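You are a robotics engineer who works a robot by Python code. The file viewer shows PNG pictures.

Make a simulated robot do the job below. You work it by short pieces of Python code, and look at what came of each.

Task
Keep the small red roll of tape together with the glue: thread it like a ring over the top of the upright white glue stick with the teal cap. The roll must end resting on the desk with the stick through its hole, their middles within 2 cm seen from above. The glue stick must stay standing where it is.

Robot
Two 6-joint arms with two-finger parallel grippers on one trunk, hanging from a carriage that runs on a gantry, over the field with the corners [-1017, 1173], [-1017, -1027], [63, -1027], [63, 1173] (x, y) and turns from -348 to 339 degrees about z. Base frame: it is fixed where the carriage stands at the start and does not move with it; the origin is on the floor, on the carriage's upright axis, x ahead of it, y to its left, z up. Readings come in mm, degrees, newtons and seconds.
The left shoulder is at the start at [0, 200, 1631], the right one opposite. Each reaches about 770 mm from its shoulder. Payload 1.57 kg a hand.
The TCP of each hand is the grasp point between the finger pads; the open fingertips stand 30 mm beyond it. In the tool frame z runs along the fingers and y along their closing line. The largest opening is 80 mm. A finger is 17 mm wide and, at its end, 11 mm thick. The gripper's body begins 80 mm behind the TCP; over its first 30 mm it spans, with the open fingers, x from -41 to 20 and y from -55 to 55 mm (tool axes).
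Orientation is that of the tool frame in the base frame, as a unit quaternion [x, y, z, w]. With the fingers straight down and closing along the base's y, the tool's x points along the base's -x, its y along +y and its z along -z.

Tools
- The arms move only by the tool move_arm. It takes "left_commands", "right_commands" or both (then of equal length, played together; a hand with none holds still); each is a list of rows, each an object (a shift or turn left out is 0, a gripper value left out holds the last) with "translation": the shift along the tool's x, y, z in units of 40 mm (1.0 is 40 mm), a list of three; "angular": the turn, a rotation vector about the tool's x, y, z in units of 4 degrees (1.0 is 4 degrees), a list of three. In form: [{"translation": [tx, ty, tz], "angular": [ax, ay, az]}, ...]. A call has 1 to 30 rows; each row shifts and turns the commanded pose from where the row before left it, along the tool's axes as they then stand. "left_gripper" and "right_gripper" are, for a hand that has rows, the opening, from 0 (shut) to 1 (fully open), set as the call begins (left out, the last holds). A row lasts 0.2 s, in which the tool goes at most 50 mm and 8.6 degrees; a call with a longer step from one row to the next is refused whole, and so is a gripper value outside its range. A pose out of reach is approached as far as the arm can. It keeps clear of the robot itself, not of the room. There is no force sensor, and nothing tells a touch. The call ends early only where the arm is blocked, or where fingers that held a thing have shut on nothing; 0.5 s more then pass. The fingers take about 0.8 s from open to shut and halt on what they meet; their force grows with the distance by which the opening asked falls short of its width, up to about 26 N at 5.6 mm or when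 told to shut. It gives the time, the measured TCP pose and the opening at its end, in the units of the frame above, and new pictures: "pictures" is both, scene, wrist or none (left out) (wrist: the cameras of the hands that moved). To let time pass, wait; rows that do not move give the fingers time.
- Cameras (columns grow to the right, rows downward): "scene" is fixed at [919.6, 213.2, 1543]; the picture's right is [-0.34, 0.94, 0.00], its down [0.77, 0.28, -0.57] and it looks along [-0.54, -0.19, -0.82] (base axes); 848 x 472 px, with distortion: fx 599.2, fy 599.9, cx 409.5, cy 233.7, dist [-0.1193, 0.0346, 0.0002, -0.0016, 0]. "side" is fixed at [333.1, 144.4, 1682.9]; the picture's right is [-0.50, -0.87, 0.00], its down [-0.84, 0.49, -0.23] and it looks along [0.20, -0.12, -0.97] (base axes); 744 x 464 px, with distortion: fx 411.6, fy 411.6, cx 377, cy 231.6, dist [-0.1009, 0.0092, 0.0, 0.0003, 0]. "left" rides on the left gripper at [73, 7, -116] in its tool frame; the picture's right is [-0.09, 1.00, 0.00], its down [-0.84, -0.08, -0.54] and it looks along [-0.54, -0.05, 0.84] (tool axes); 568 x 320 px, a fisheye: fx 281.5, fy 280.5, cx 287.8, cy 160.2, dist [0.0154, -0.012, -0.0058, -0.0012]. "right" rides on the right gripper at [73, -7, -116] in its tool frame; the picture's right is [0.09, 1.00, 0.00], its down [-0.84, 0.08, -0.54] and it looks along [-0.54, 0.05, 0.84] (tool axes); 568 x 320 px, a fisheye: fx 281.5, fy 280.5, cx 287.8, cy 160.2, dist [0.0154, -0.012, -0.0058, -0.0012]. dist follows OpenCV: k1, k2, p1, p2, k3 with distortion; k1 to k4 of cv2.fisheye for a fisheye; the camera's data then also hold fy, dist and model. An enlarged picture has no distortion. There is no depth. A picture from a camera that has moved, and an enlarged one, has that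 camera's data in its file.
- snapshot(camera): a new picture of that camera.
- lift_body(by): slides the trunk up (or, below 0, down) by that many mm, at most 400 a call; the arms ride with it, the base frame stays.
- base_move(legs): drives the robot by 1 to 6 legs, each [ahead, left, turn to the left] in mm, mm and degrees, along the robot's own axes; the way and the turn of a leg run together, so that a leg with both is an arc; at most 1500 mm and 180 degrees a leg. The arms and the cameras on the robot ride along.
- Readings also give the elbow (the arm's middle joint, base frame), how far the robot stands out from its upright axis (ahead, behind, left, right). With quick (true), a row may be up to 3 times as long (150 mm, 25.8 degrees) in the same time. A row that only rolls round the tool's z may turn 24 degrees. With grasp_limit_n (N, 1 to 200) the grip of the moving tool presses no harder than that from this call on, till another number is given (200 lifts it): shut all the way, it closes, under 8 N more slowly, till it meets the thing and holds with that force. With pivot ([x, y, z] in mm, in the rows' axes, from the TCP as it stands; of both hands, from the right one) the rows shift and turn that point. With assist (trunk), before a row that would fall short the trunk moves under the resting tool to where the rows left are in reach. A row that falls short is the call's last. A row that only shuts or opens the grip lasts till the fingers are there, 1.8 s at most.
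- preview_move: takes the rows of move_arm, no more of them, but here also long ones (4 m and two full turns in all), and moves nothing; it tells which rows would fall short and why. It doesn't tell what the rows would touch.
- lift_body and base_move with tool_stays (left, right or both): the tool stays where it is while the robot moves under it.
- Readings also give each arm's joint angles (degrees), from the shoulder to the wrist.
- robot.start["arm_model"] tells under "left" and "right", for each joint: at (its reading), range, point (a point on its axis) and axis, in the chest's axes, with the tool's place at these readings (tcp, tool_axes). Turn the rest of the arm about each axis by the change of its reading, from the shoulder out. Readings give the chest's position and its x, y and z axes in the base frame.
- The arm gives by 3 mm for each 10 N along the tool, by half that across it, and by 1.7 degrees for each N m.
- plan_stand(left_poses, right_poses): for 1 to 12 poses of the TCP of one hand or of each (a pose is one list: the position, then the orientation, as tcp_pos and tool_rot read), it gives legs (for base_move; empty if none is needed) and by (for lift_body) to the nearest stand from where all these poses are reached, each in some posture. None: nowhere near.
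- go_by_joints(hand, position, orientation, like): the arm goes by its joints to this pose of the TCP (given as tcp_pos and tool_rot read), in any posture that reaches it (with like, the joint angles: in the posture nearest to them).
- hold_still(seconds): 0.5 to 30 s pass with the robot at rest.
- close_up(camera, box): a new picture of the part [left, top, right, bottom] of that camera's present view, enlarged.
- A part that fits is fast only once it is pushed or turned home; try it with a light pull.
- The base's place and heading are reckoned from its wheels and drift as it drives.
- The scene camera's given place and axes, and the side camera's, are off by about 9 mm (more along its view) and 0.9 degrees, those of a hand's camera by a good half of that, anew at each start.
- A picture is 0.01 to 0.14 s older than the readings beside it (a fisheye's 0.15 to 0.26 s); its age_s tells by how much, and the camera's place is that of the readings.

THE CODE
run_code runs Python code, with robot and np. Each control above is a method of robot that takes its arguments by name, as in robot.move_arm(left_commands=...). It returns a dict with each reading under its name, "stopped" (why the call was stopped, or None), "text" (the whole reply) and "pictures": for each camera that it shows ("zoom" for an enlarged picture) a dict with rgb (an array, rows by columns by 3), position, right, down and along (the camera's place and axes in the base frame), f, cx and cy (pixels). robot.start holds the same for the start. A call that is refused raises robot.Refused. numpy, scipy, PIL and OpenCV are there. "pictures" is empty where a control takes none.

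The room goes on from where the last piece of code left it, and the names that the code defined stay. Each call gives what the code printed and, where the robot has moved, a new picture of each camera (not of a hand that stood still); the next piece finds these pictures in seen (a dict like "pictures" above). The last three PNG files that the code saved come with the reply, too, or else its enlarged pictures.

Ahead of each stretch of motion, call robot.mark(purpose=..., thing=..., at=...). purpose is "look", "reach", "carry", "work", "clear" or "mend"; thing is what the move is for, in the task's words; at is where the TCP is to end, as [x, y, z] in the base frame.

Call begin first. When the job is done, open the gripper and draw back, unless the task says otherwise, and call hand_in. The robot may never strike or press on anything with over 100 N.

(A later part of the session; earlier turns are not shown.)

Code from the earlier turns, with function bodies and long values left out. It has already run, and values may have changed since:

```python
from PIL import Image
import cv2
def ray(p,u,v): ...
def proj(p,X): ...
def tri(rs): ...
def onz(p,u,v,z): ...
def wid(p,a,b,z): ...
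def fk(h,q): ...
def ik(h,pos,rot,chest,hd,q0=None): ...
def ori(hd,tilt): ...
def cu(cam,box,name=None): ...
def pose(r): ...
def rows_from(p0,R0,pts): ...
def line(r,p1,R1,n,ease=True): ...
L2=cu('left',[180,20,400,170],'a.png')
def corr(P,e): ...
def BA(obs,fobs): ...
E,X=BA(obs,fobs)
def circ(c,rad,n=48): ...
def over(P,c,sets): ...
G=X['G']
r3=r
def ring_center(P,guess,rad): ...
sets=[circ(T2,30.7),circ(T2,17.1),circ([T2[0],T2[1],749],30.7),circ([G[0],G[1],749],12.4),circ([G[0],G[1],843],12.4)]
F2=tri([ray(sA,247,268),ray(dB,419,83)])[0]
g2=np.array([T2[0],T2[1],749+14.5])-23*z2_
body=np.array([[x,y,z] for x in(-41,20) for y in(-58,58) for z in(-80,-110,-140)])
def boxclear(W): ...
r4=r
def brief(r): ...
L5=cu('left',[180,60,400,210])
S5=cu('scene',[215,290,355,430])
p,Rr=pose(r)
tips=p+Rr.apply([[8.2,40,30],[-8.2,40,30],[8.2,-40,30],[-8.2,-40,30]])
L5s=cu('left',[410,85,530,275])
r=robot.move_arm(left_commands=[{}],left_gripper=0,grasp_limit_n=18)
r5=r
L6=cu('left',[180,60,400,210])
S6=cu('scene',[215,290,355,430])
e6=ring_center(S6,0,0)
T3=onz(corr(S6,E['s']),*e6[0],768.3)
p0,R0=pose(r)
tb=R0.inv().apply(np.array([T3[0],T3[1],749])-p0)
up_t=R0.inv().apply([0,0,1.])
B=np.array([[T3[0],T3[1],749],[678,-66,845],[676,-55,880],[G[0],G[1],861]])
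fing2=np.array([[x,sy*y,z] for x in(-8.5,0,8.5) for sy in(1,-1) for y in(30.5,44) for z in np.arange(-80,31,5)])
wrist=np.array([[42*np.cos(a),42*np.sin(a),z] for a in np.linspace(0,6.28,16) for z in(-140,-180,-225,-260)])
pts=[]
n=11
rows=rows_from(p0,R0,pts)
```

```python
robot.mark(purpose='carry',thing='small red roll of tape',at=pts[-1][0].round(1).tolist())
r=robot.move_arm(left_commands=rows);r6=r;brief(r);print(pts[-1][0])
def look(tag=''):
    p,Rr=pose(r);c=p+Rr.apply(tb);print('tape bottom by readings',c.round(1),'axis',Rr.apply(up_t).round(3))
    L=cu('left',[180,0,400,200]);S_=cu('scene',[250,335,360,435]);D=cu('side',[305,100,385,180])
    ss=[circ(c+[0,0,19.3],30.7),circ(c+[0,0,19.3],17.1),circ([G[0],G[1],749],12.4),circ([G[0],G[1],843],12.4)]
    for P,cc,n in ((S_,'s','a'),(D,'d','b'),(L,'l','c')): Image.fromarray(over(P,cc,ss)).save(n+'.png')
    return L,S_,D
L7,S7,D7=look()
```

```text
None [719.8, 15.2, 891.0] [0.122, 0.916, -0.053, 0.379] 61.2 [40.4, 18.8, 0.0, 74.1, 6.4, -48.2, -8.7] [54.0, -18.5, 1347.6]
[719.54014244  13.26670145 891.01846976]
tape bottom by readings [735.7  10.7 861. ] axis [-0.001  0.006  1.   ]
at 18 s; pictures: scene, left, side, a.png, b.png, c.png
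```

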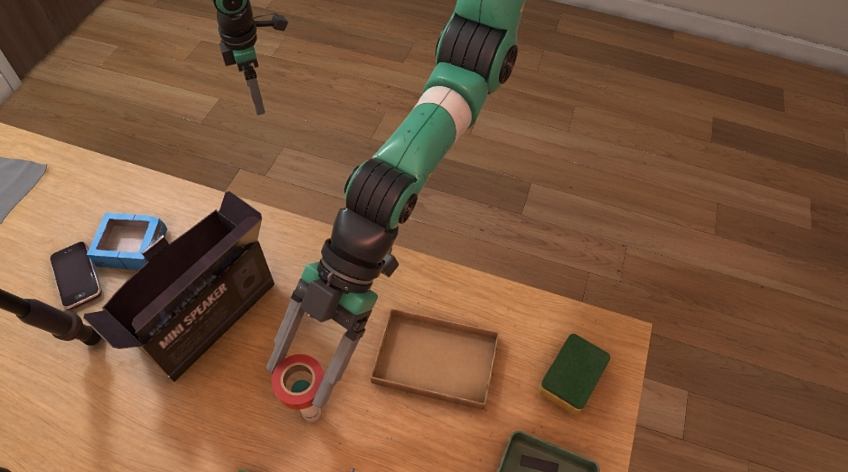

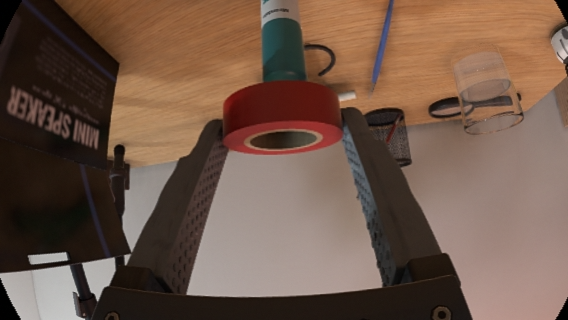

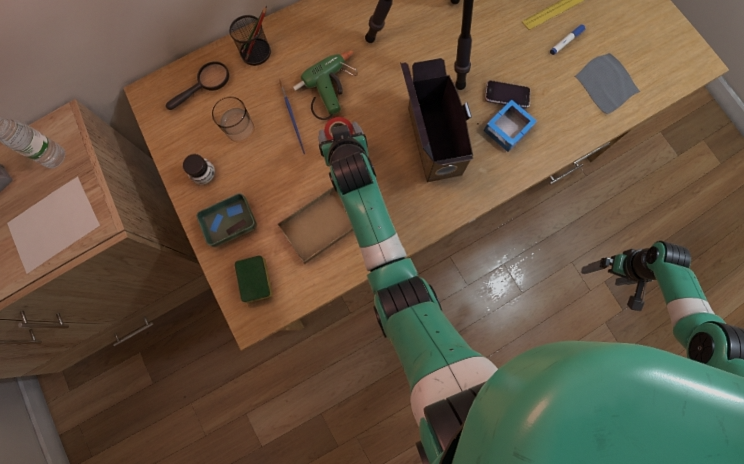

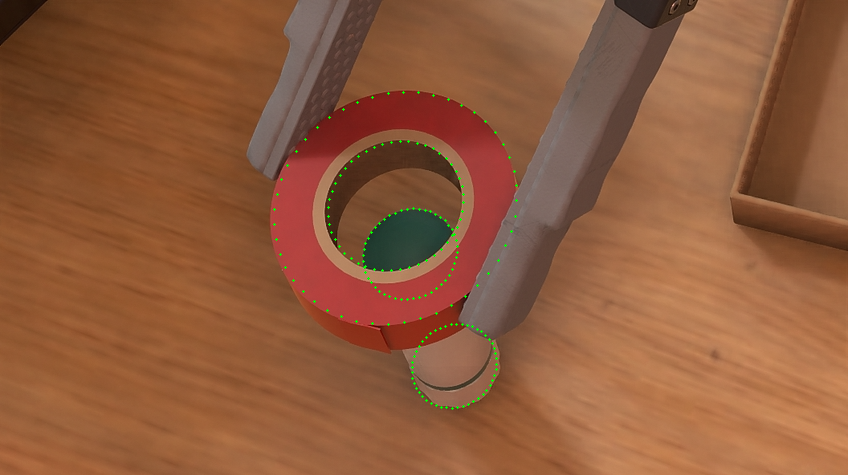

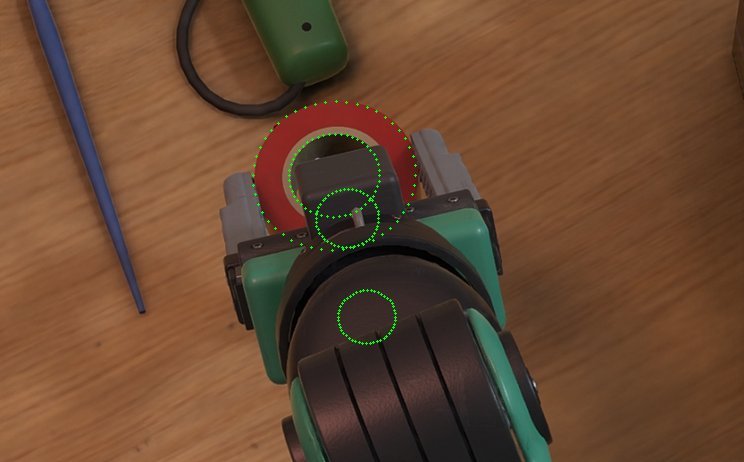

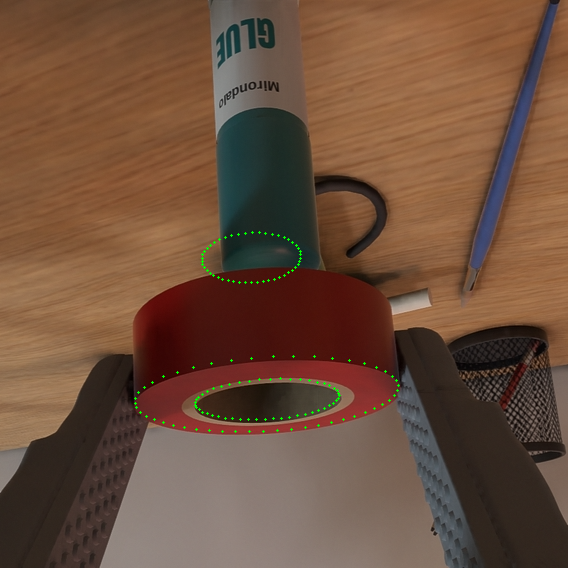

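```python
L8=cu('left',[180,0,400,200]);S8=cu('scene',[250,335,360,435])
print(L7['position'],L8['position'],pose(r)[0]+pose(r)[1].apply([73,7,-116]))
for P in (L2,L5,L6,L7,L8): print(P['f'],P['cx'],P['cy'],P['right'],P['along'])
e8=ring_center(S8,0,0);print(e8,[onz(corr(S8,E['s']),*e8[0],z).round(1) for z in (878,880.3,883)])
p,Rr=pose(r);c=p+Rr.apply(tb)
ss=[circ(c+[0,0,19.3],30.7),circ(c,30.7),circ(c,17.1)]+[circ([G[0],G[1],z],12.4) for z in (780,805,843)]
Image.fromarray(np.hstack([over(L8,'l',ss),np.clip(L8['rgb']*1.8,0,255).astype(np.uint8)])).save('a.png');Image.fromarray(S8['rgb']).save('b.png')
```

```text
[592.9  57.1 922.3] [592.9  57.1 922.3] [592.76953188  57.3120463  921.39466608]
629.6 277.4 454.2 [0.3698 0.9268 0.065 ] [ 0.9132 -0.3496 -0.2096]
660.0 277.4 351.5 [0.5195 0.8519 0.0676] [ 0.8411 -0.4957 -0.2162]
660.0 277.4 351.5 [0.5194 0.8519 0.0674] [ 0.8412 -0.4957 -0.216 ]
610.2 277.3 445.9 [0.3257 0.9435 0.0607] [ 0.928  -0.3068 -0.2113]
610.2 277.3 445.9 [0.3257 0.9435 0.0607] [ 0.928  -0.3068 -0.2113]
((474.6571960449219, 242.57440185546875), (11.38873291015625, 31.526906967163086), 1.245335340499878) [array([737. ,  33.2, 878. ]), array([737.6,  33.8, 880.3]), array([738.4,  34.5, 883. ])]
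at 18 s; pictures: a.png, b.png
```

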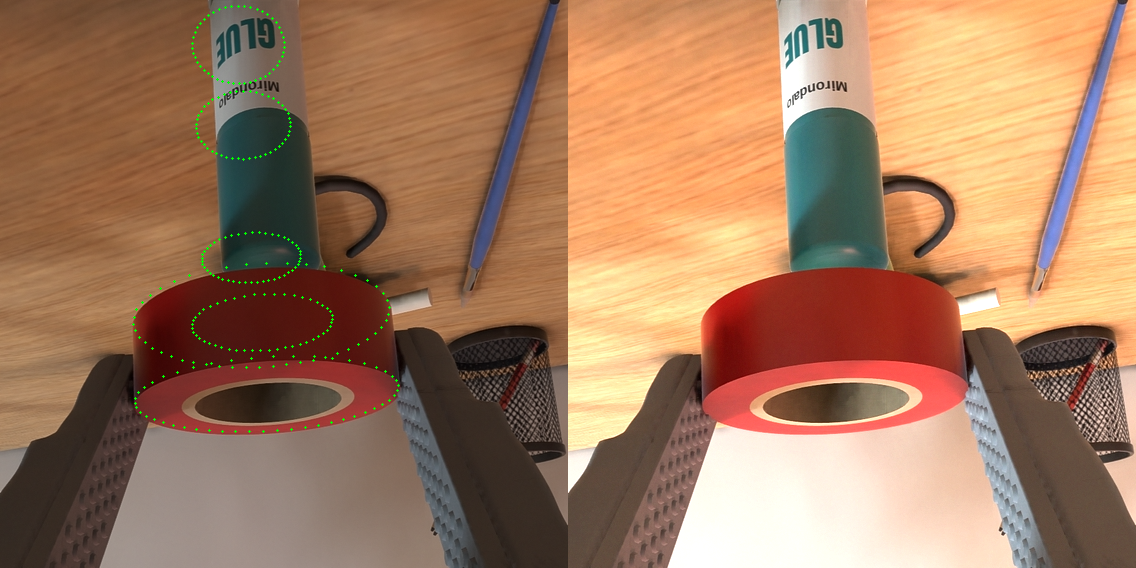

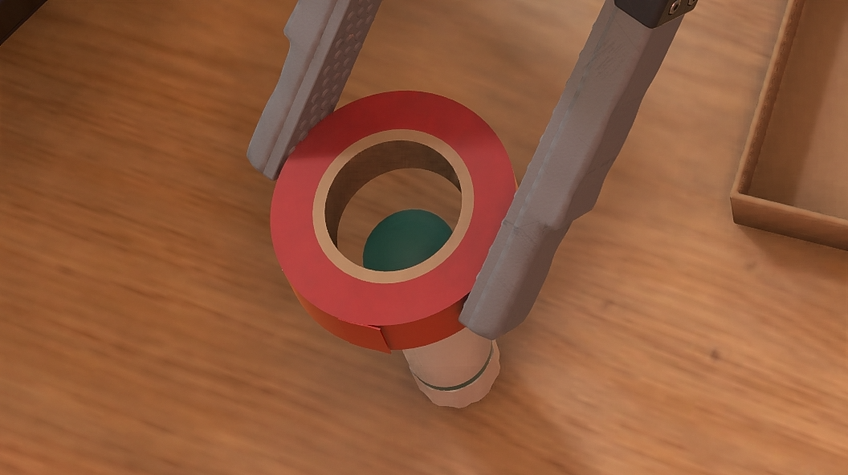

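```python
sn=robot.snapshot(camera='left');Ls=sn['pictures']['left'];print(sn['text'],Ls['age_s'],L8['age_s'],L7['age_s'],r['t'])
print(proj(corr(Ls,E['l']),np.array([X['K2'],X['B'],[G[0],G[1],830],F2])))
Lk=cu('left',[70,20,170,120]);Lg=cu('left',[230,0,410,160])
Image.fromarray(np.hstack([over(Lk,'l',[circ(X['K2'],2,12)]),over(Lg,'l',ss+[circ(X['B'],2,12)])])).save('a.png')
Image.fromarray(cv2.resize(over(Ls,'l',[np.array([X['K2'],X['B'],[G[0],G[1],830],[G[0],G[1],805],F2])]),None,fx=2,fy=2)).save('b.png')
```

```text
taken 0.241 0.241 0.241 17.9
[[115.56811342  63.26621705]
 [388.5187225  -10.44908403]
 [275.028108    57.6662747 ]
 [122.22857454 261.2285331 ]]
at 18 s; pictures: a.png, b.png
```

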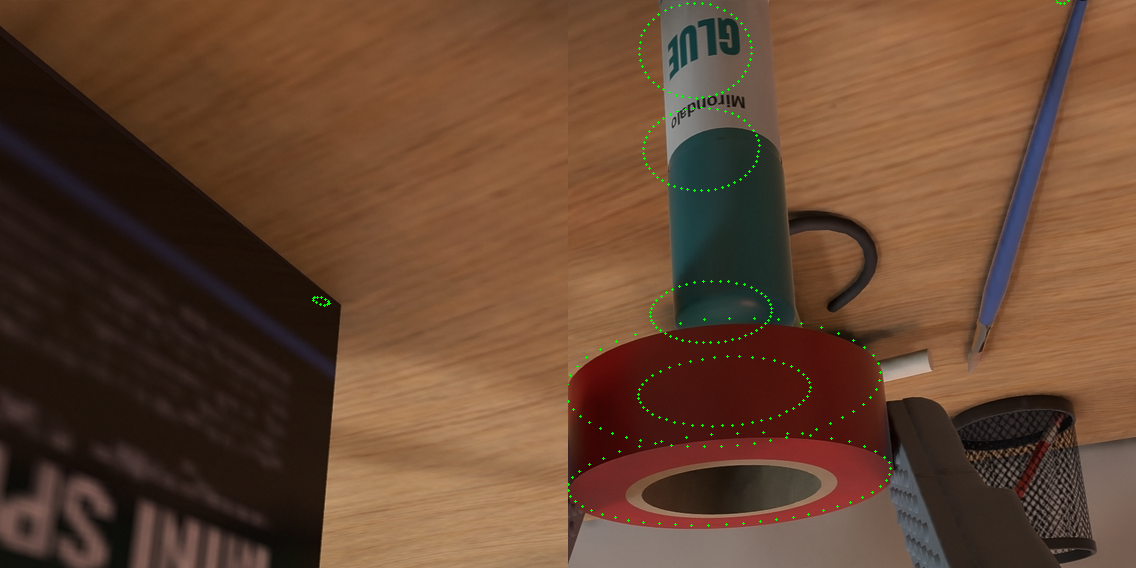

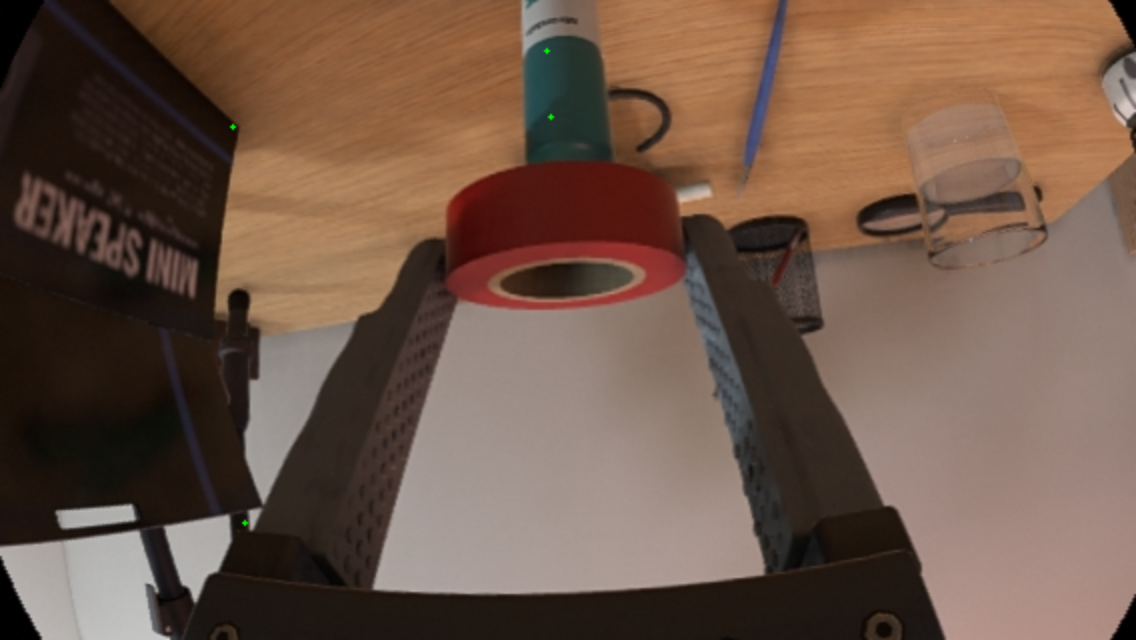

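```python
print(r3['t'],r4['t'],r5['t'],r6['t'])
r=robot.hold_still(seconds=0.5);brief(r);print(r['t'])
L9,S9,D9=look()
```

```text
12.0 13.8 15.2 17.9
None [720.0, 15.1, 891.1] [0.122, 0.916, -0.053, 0.379] 61.2 [40.4, 18.8, 0.0, 74.1, 6.3, -48.2, -8.6] [54.0, -18.5, 1347.6]
18.4
tape bottom by readings [735.9  10.6 861.1] axis [-0.001  0.006  1.   ]
at 18 s; pictures: scene, side, a.png, b.png, c.png
```

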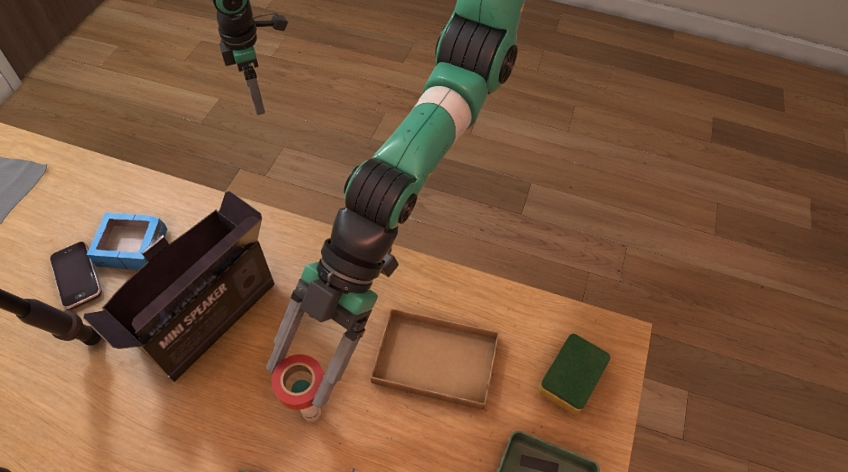

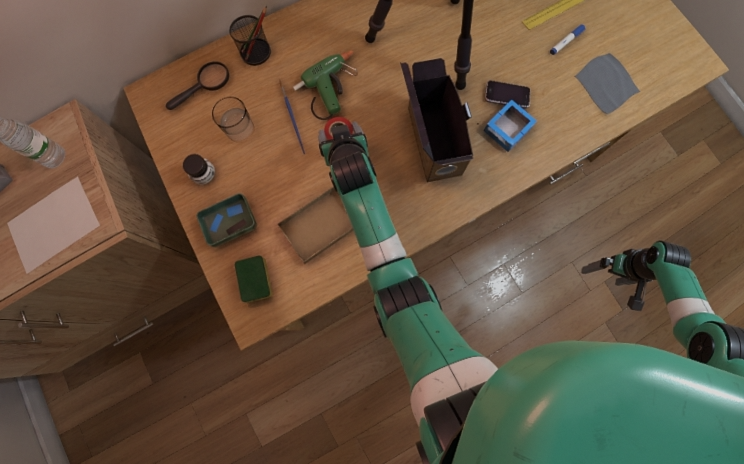

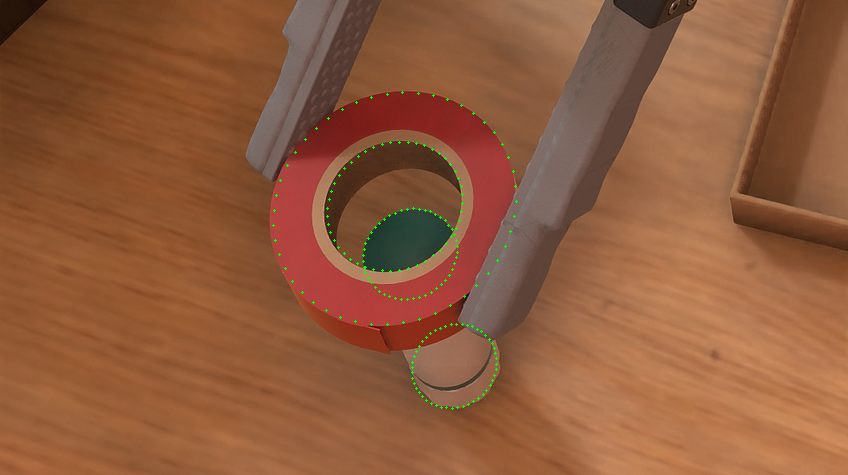

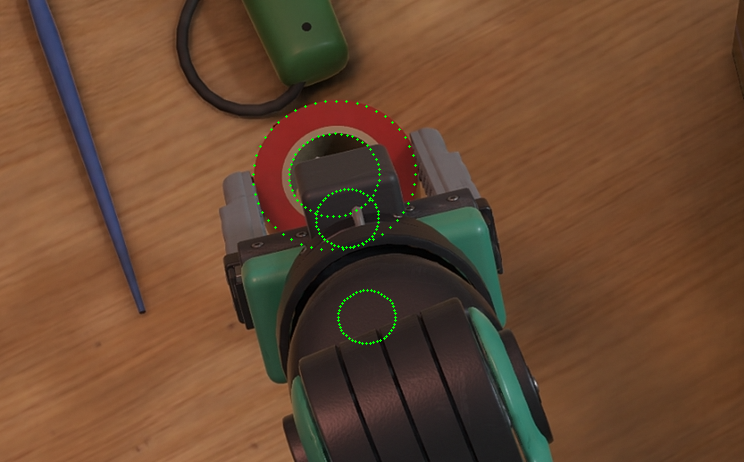

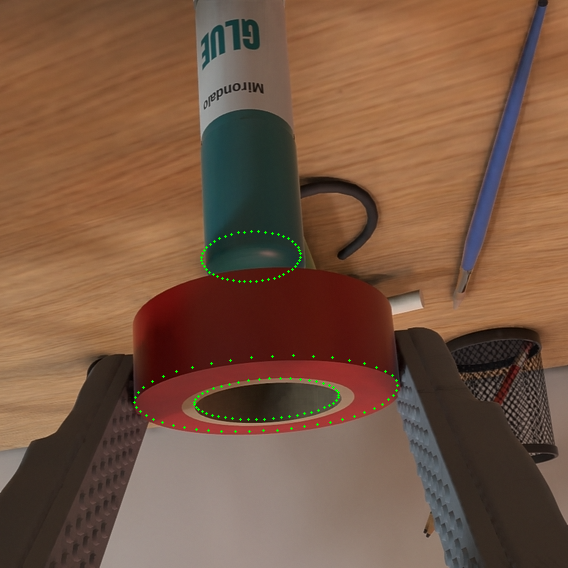

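```python
robot.mark(purpose='carry',thing='small red roll of tape',at=[720,15,779])
r=robot.lift_body(by=-38);brief(r)
L10,S10,D10=look()
```

```text
None [719.3, 14.8, 853.9] [0.121, 0.916, -0.051, 0.38] 61.2 [40.3, 18.7, 0.0, 74.4, 6.2, -48.4, -8.5] [53.4, -17.3, 1309.1]
tape bottom by readings [735.2  10.4 823.9] axis [-0.004  0.004  1.   ]
at 19 s; pictures: scene, right, left, side, a.png, b.png, c.png
```

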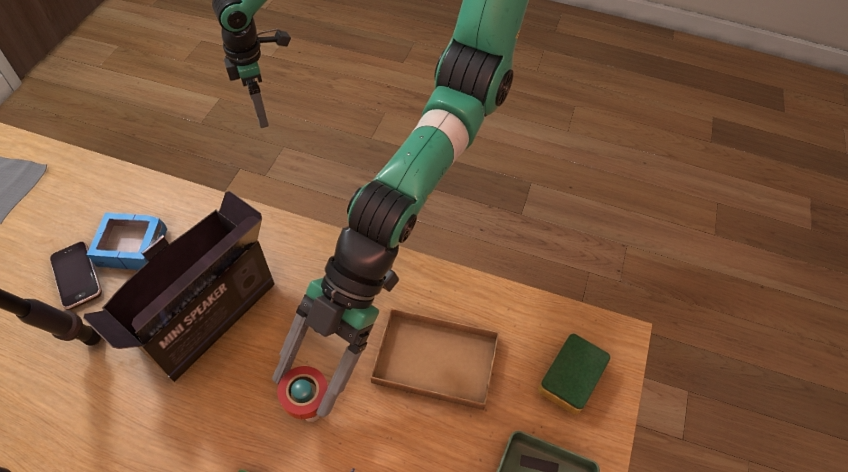

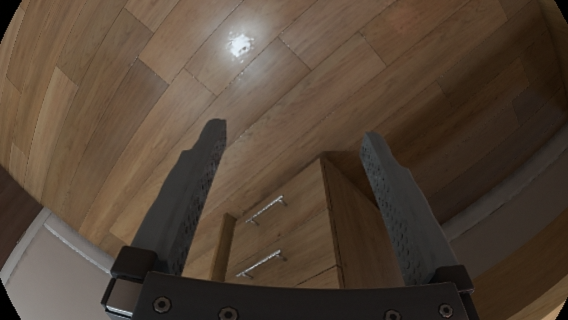

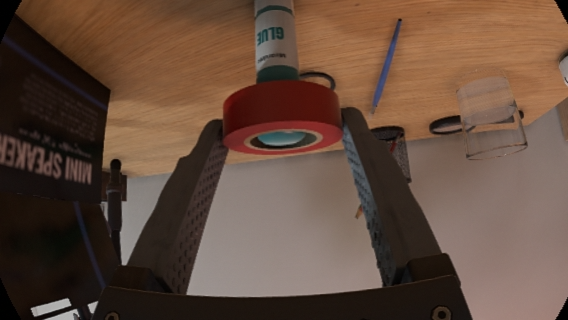

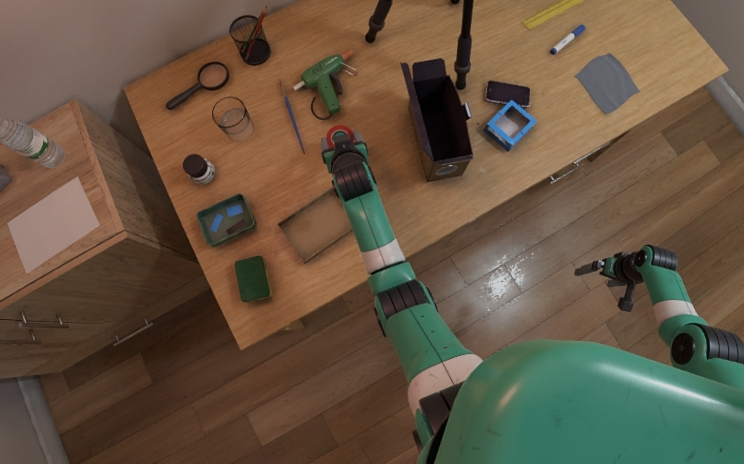

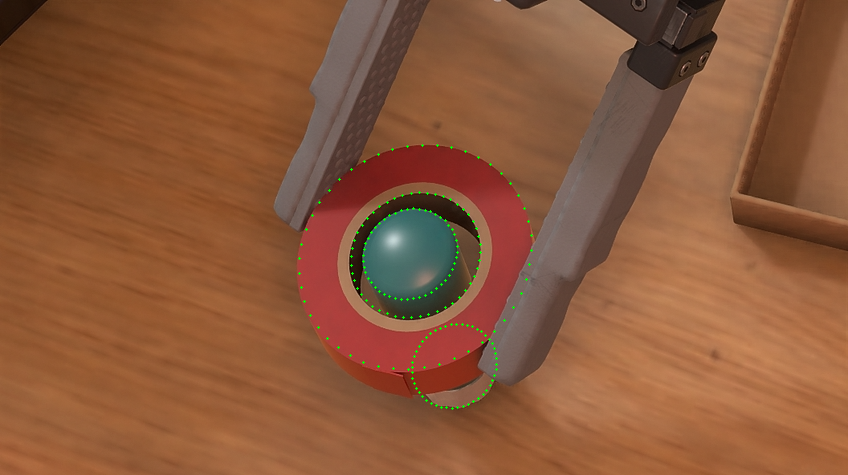

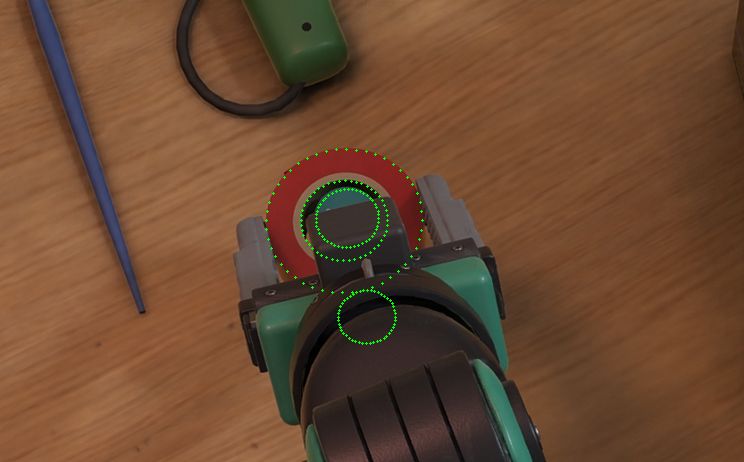

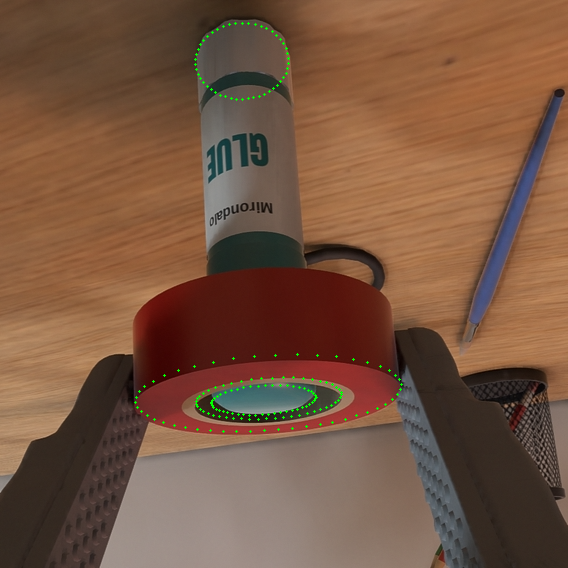

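```python
r=robot.lift_body(by=-74.5);brief(r)
L11,S11,D11=look()
```

```text
None [719.4, 13.8, 780.4] [0.122, 0.916, -0.051, 0.379] 61.2 [40.3, 18.7, 0.0, 74.6, 6.1, -48.6, -8.5] [53.1, -18.1, 1235.5]
tape bottom by readings [735.3   9.4 750.3] axis [-0.002  0.003  1.   ]
at 21 s; pictures: scene, right, left, side, a.png, b.png, c.png
```

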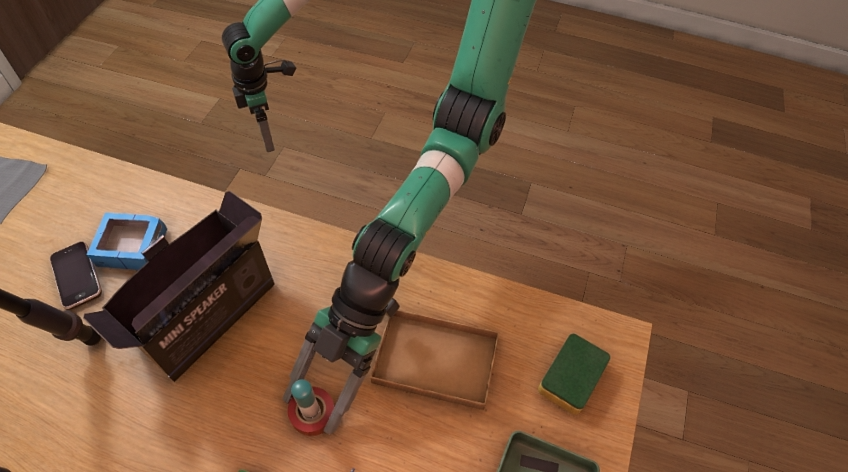

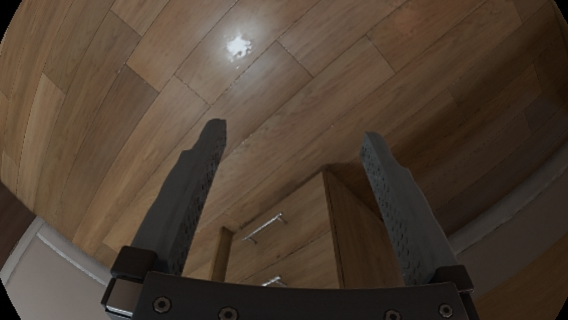

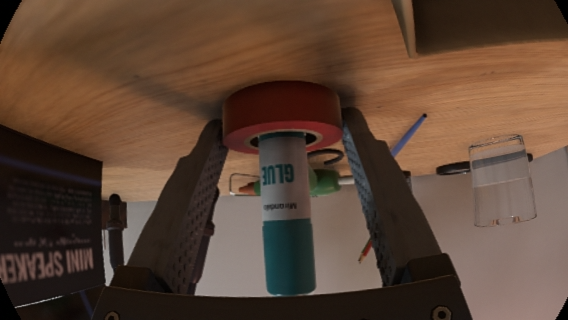

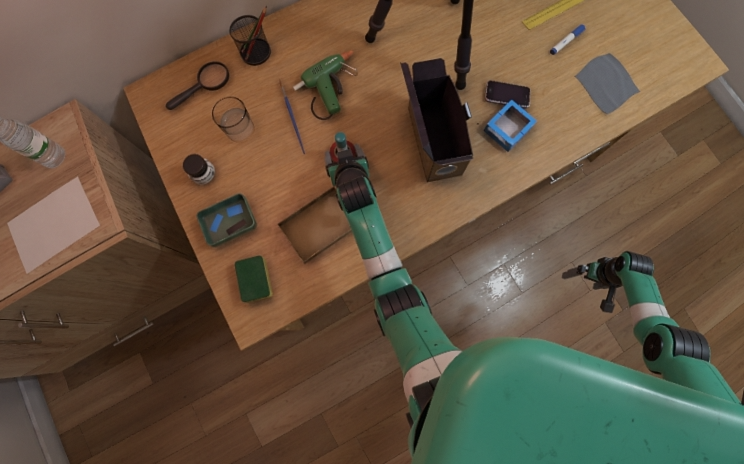

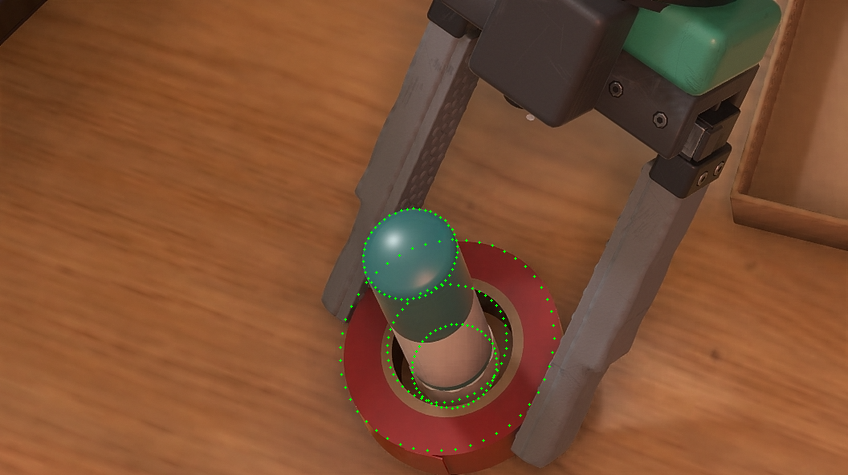

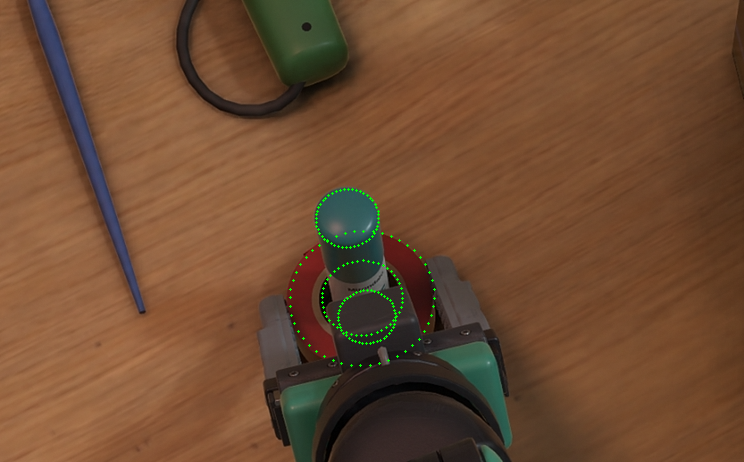

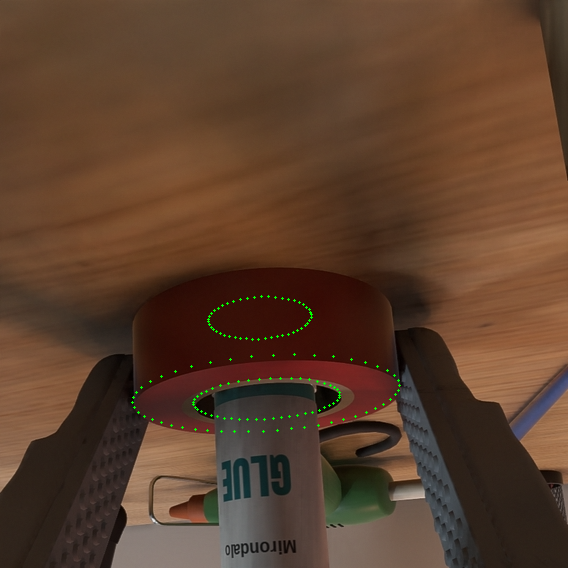

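```python
p,Rr=pose(r)
back=p+np.array([-100*np.cos(np.radians(15)),100*np.sin(np.radians(15)),50])
rows=line(r,back,ori(-15,57),6)
pv=robot.preview_move(left_commands=rows)['text'];print(pv,ik('left',back,ori(-15,57),np.array(r['chest position']),-49.1))
if 'every row' in pv:
    robot.mark(purpose='clear',thing='small red roll of tape',at=back.round(1).tolist())
    r=robot.move_arm(left_commands=[{}],left_gripper=1);brief(r)
    if r['left_finger_gap']>75:
        r=robot.move_arm(left_commands=rows);brief(r)
        Sf=cu('scene',[250,345,370,450]);Df=cu('side',[305,110,385,185]);Lf=cu('left',[190,0,380,200])
        ss=[circ([G[0],G[1],768.3],30.7),circ([G[0],G[1],749],30.7),circ([G[0],G[1],843],12.4)]
        for P,cc,n in ((Sf,'s','a'),(Df,'d','b'),(Lf,'l','c')): Image.fromarray(over(P,cc,ss)).save(n+'.png')
```

```text
every row is in reach (array([ 43.3,  -6. , 109.5,  10.5, -47.3, -12.2]), np.float64(0.0))
None [719.0, 15.0, 778.9] [0.122, 0.916, -0.051, 0.379] 79.9 [40.3, 18.8, 0.0, 74.3, 6.1, -48.4, -8.5] [53.0, -18.1, 1235.5]
None [621.6, 41.0, 829.2] [0.116, 0.871, -0.062, 0.474] 79.9 [43.6, -6.4, 0.0, 109.9, 10.8, -47.1, -12.7] [53.0, -18.1, 1235.5]
at 24 s; pictures: scene, left, side, a.png, b.png, c.png
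```

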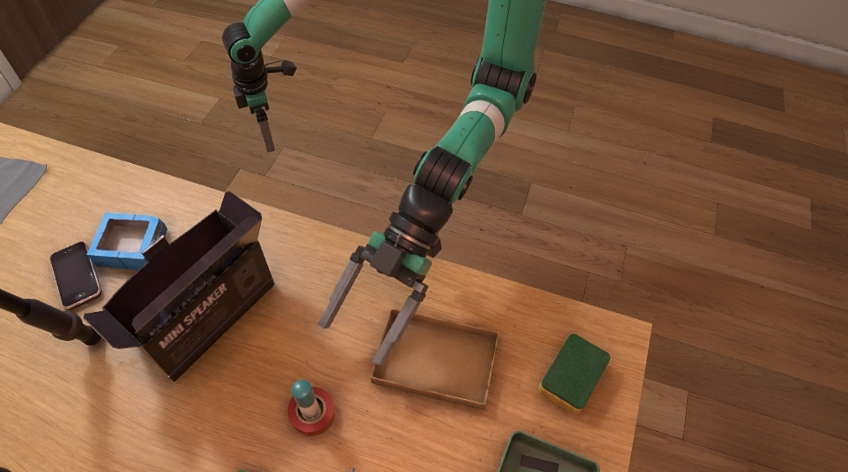

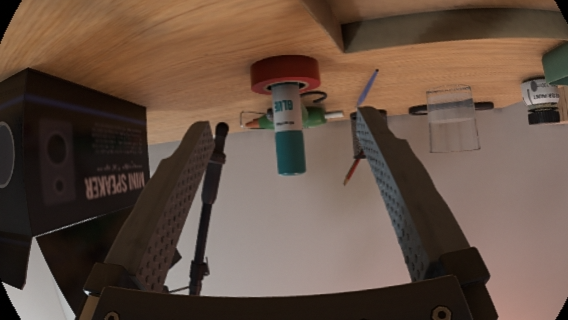

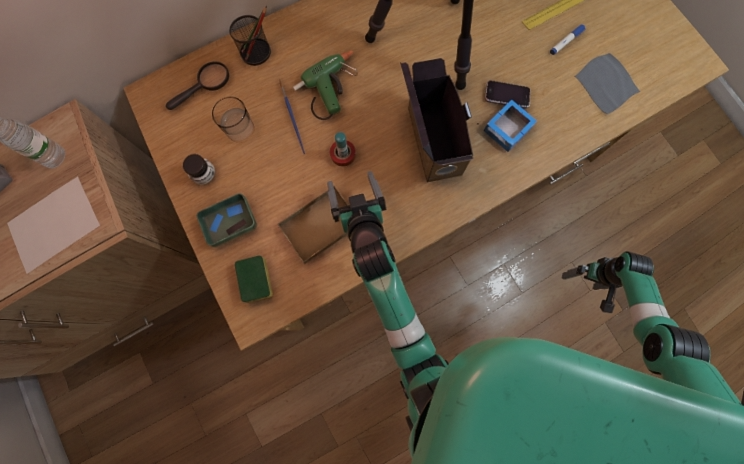

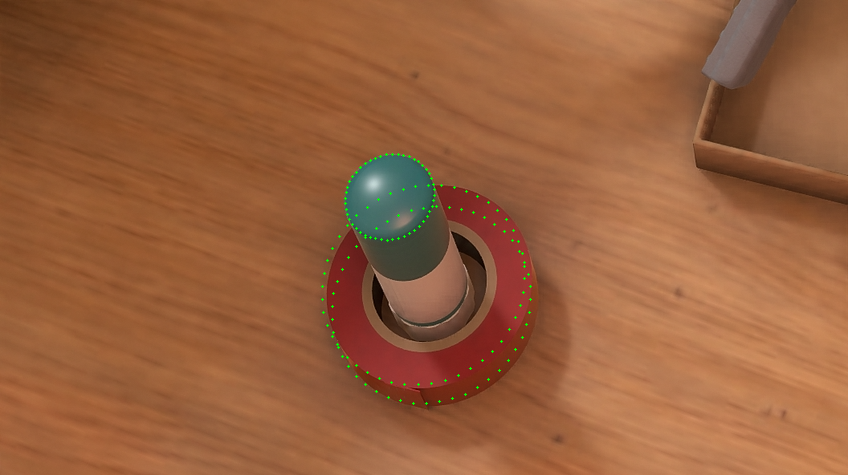

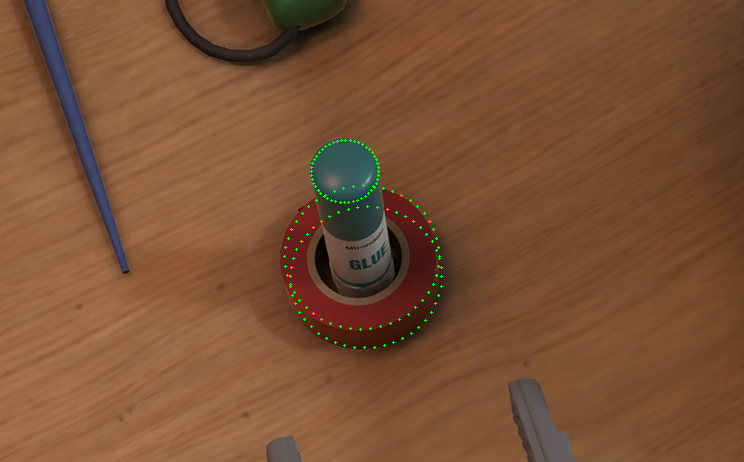

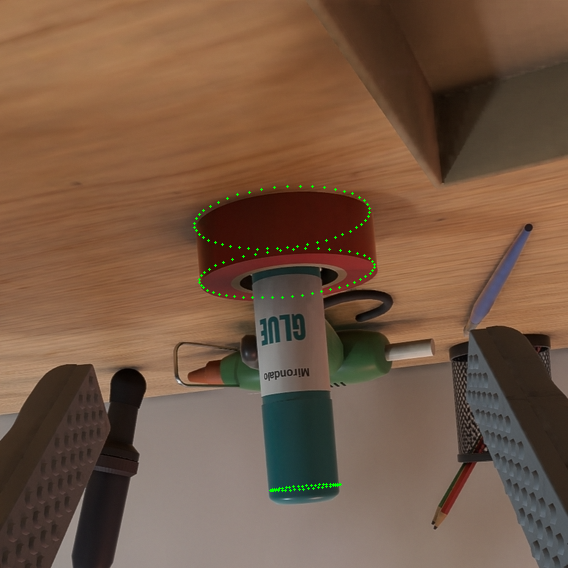

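Request:
hand_in()

```text
Handed in.
```

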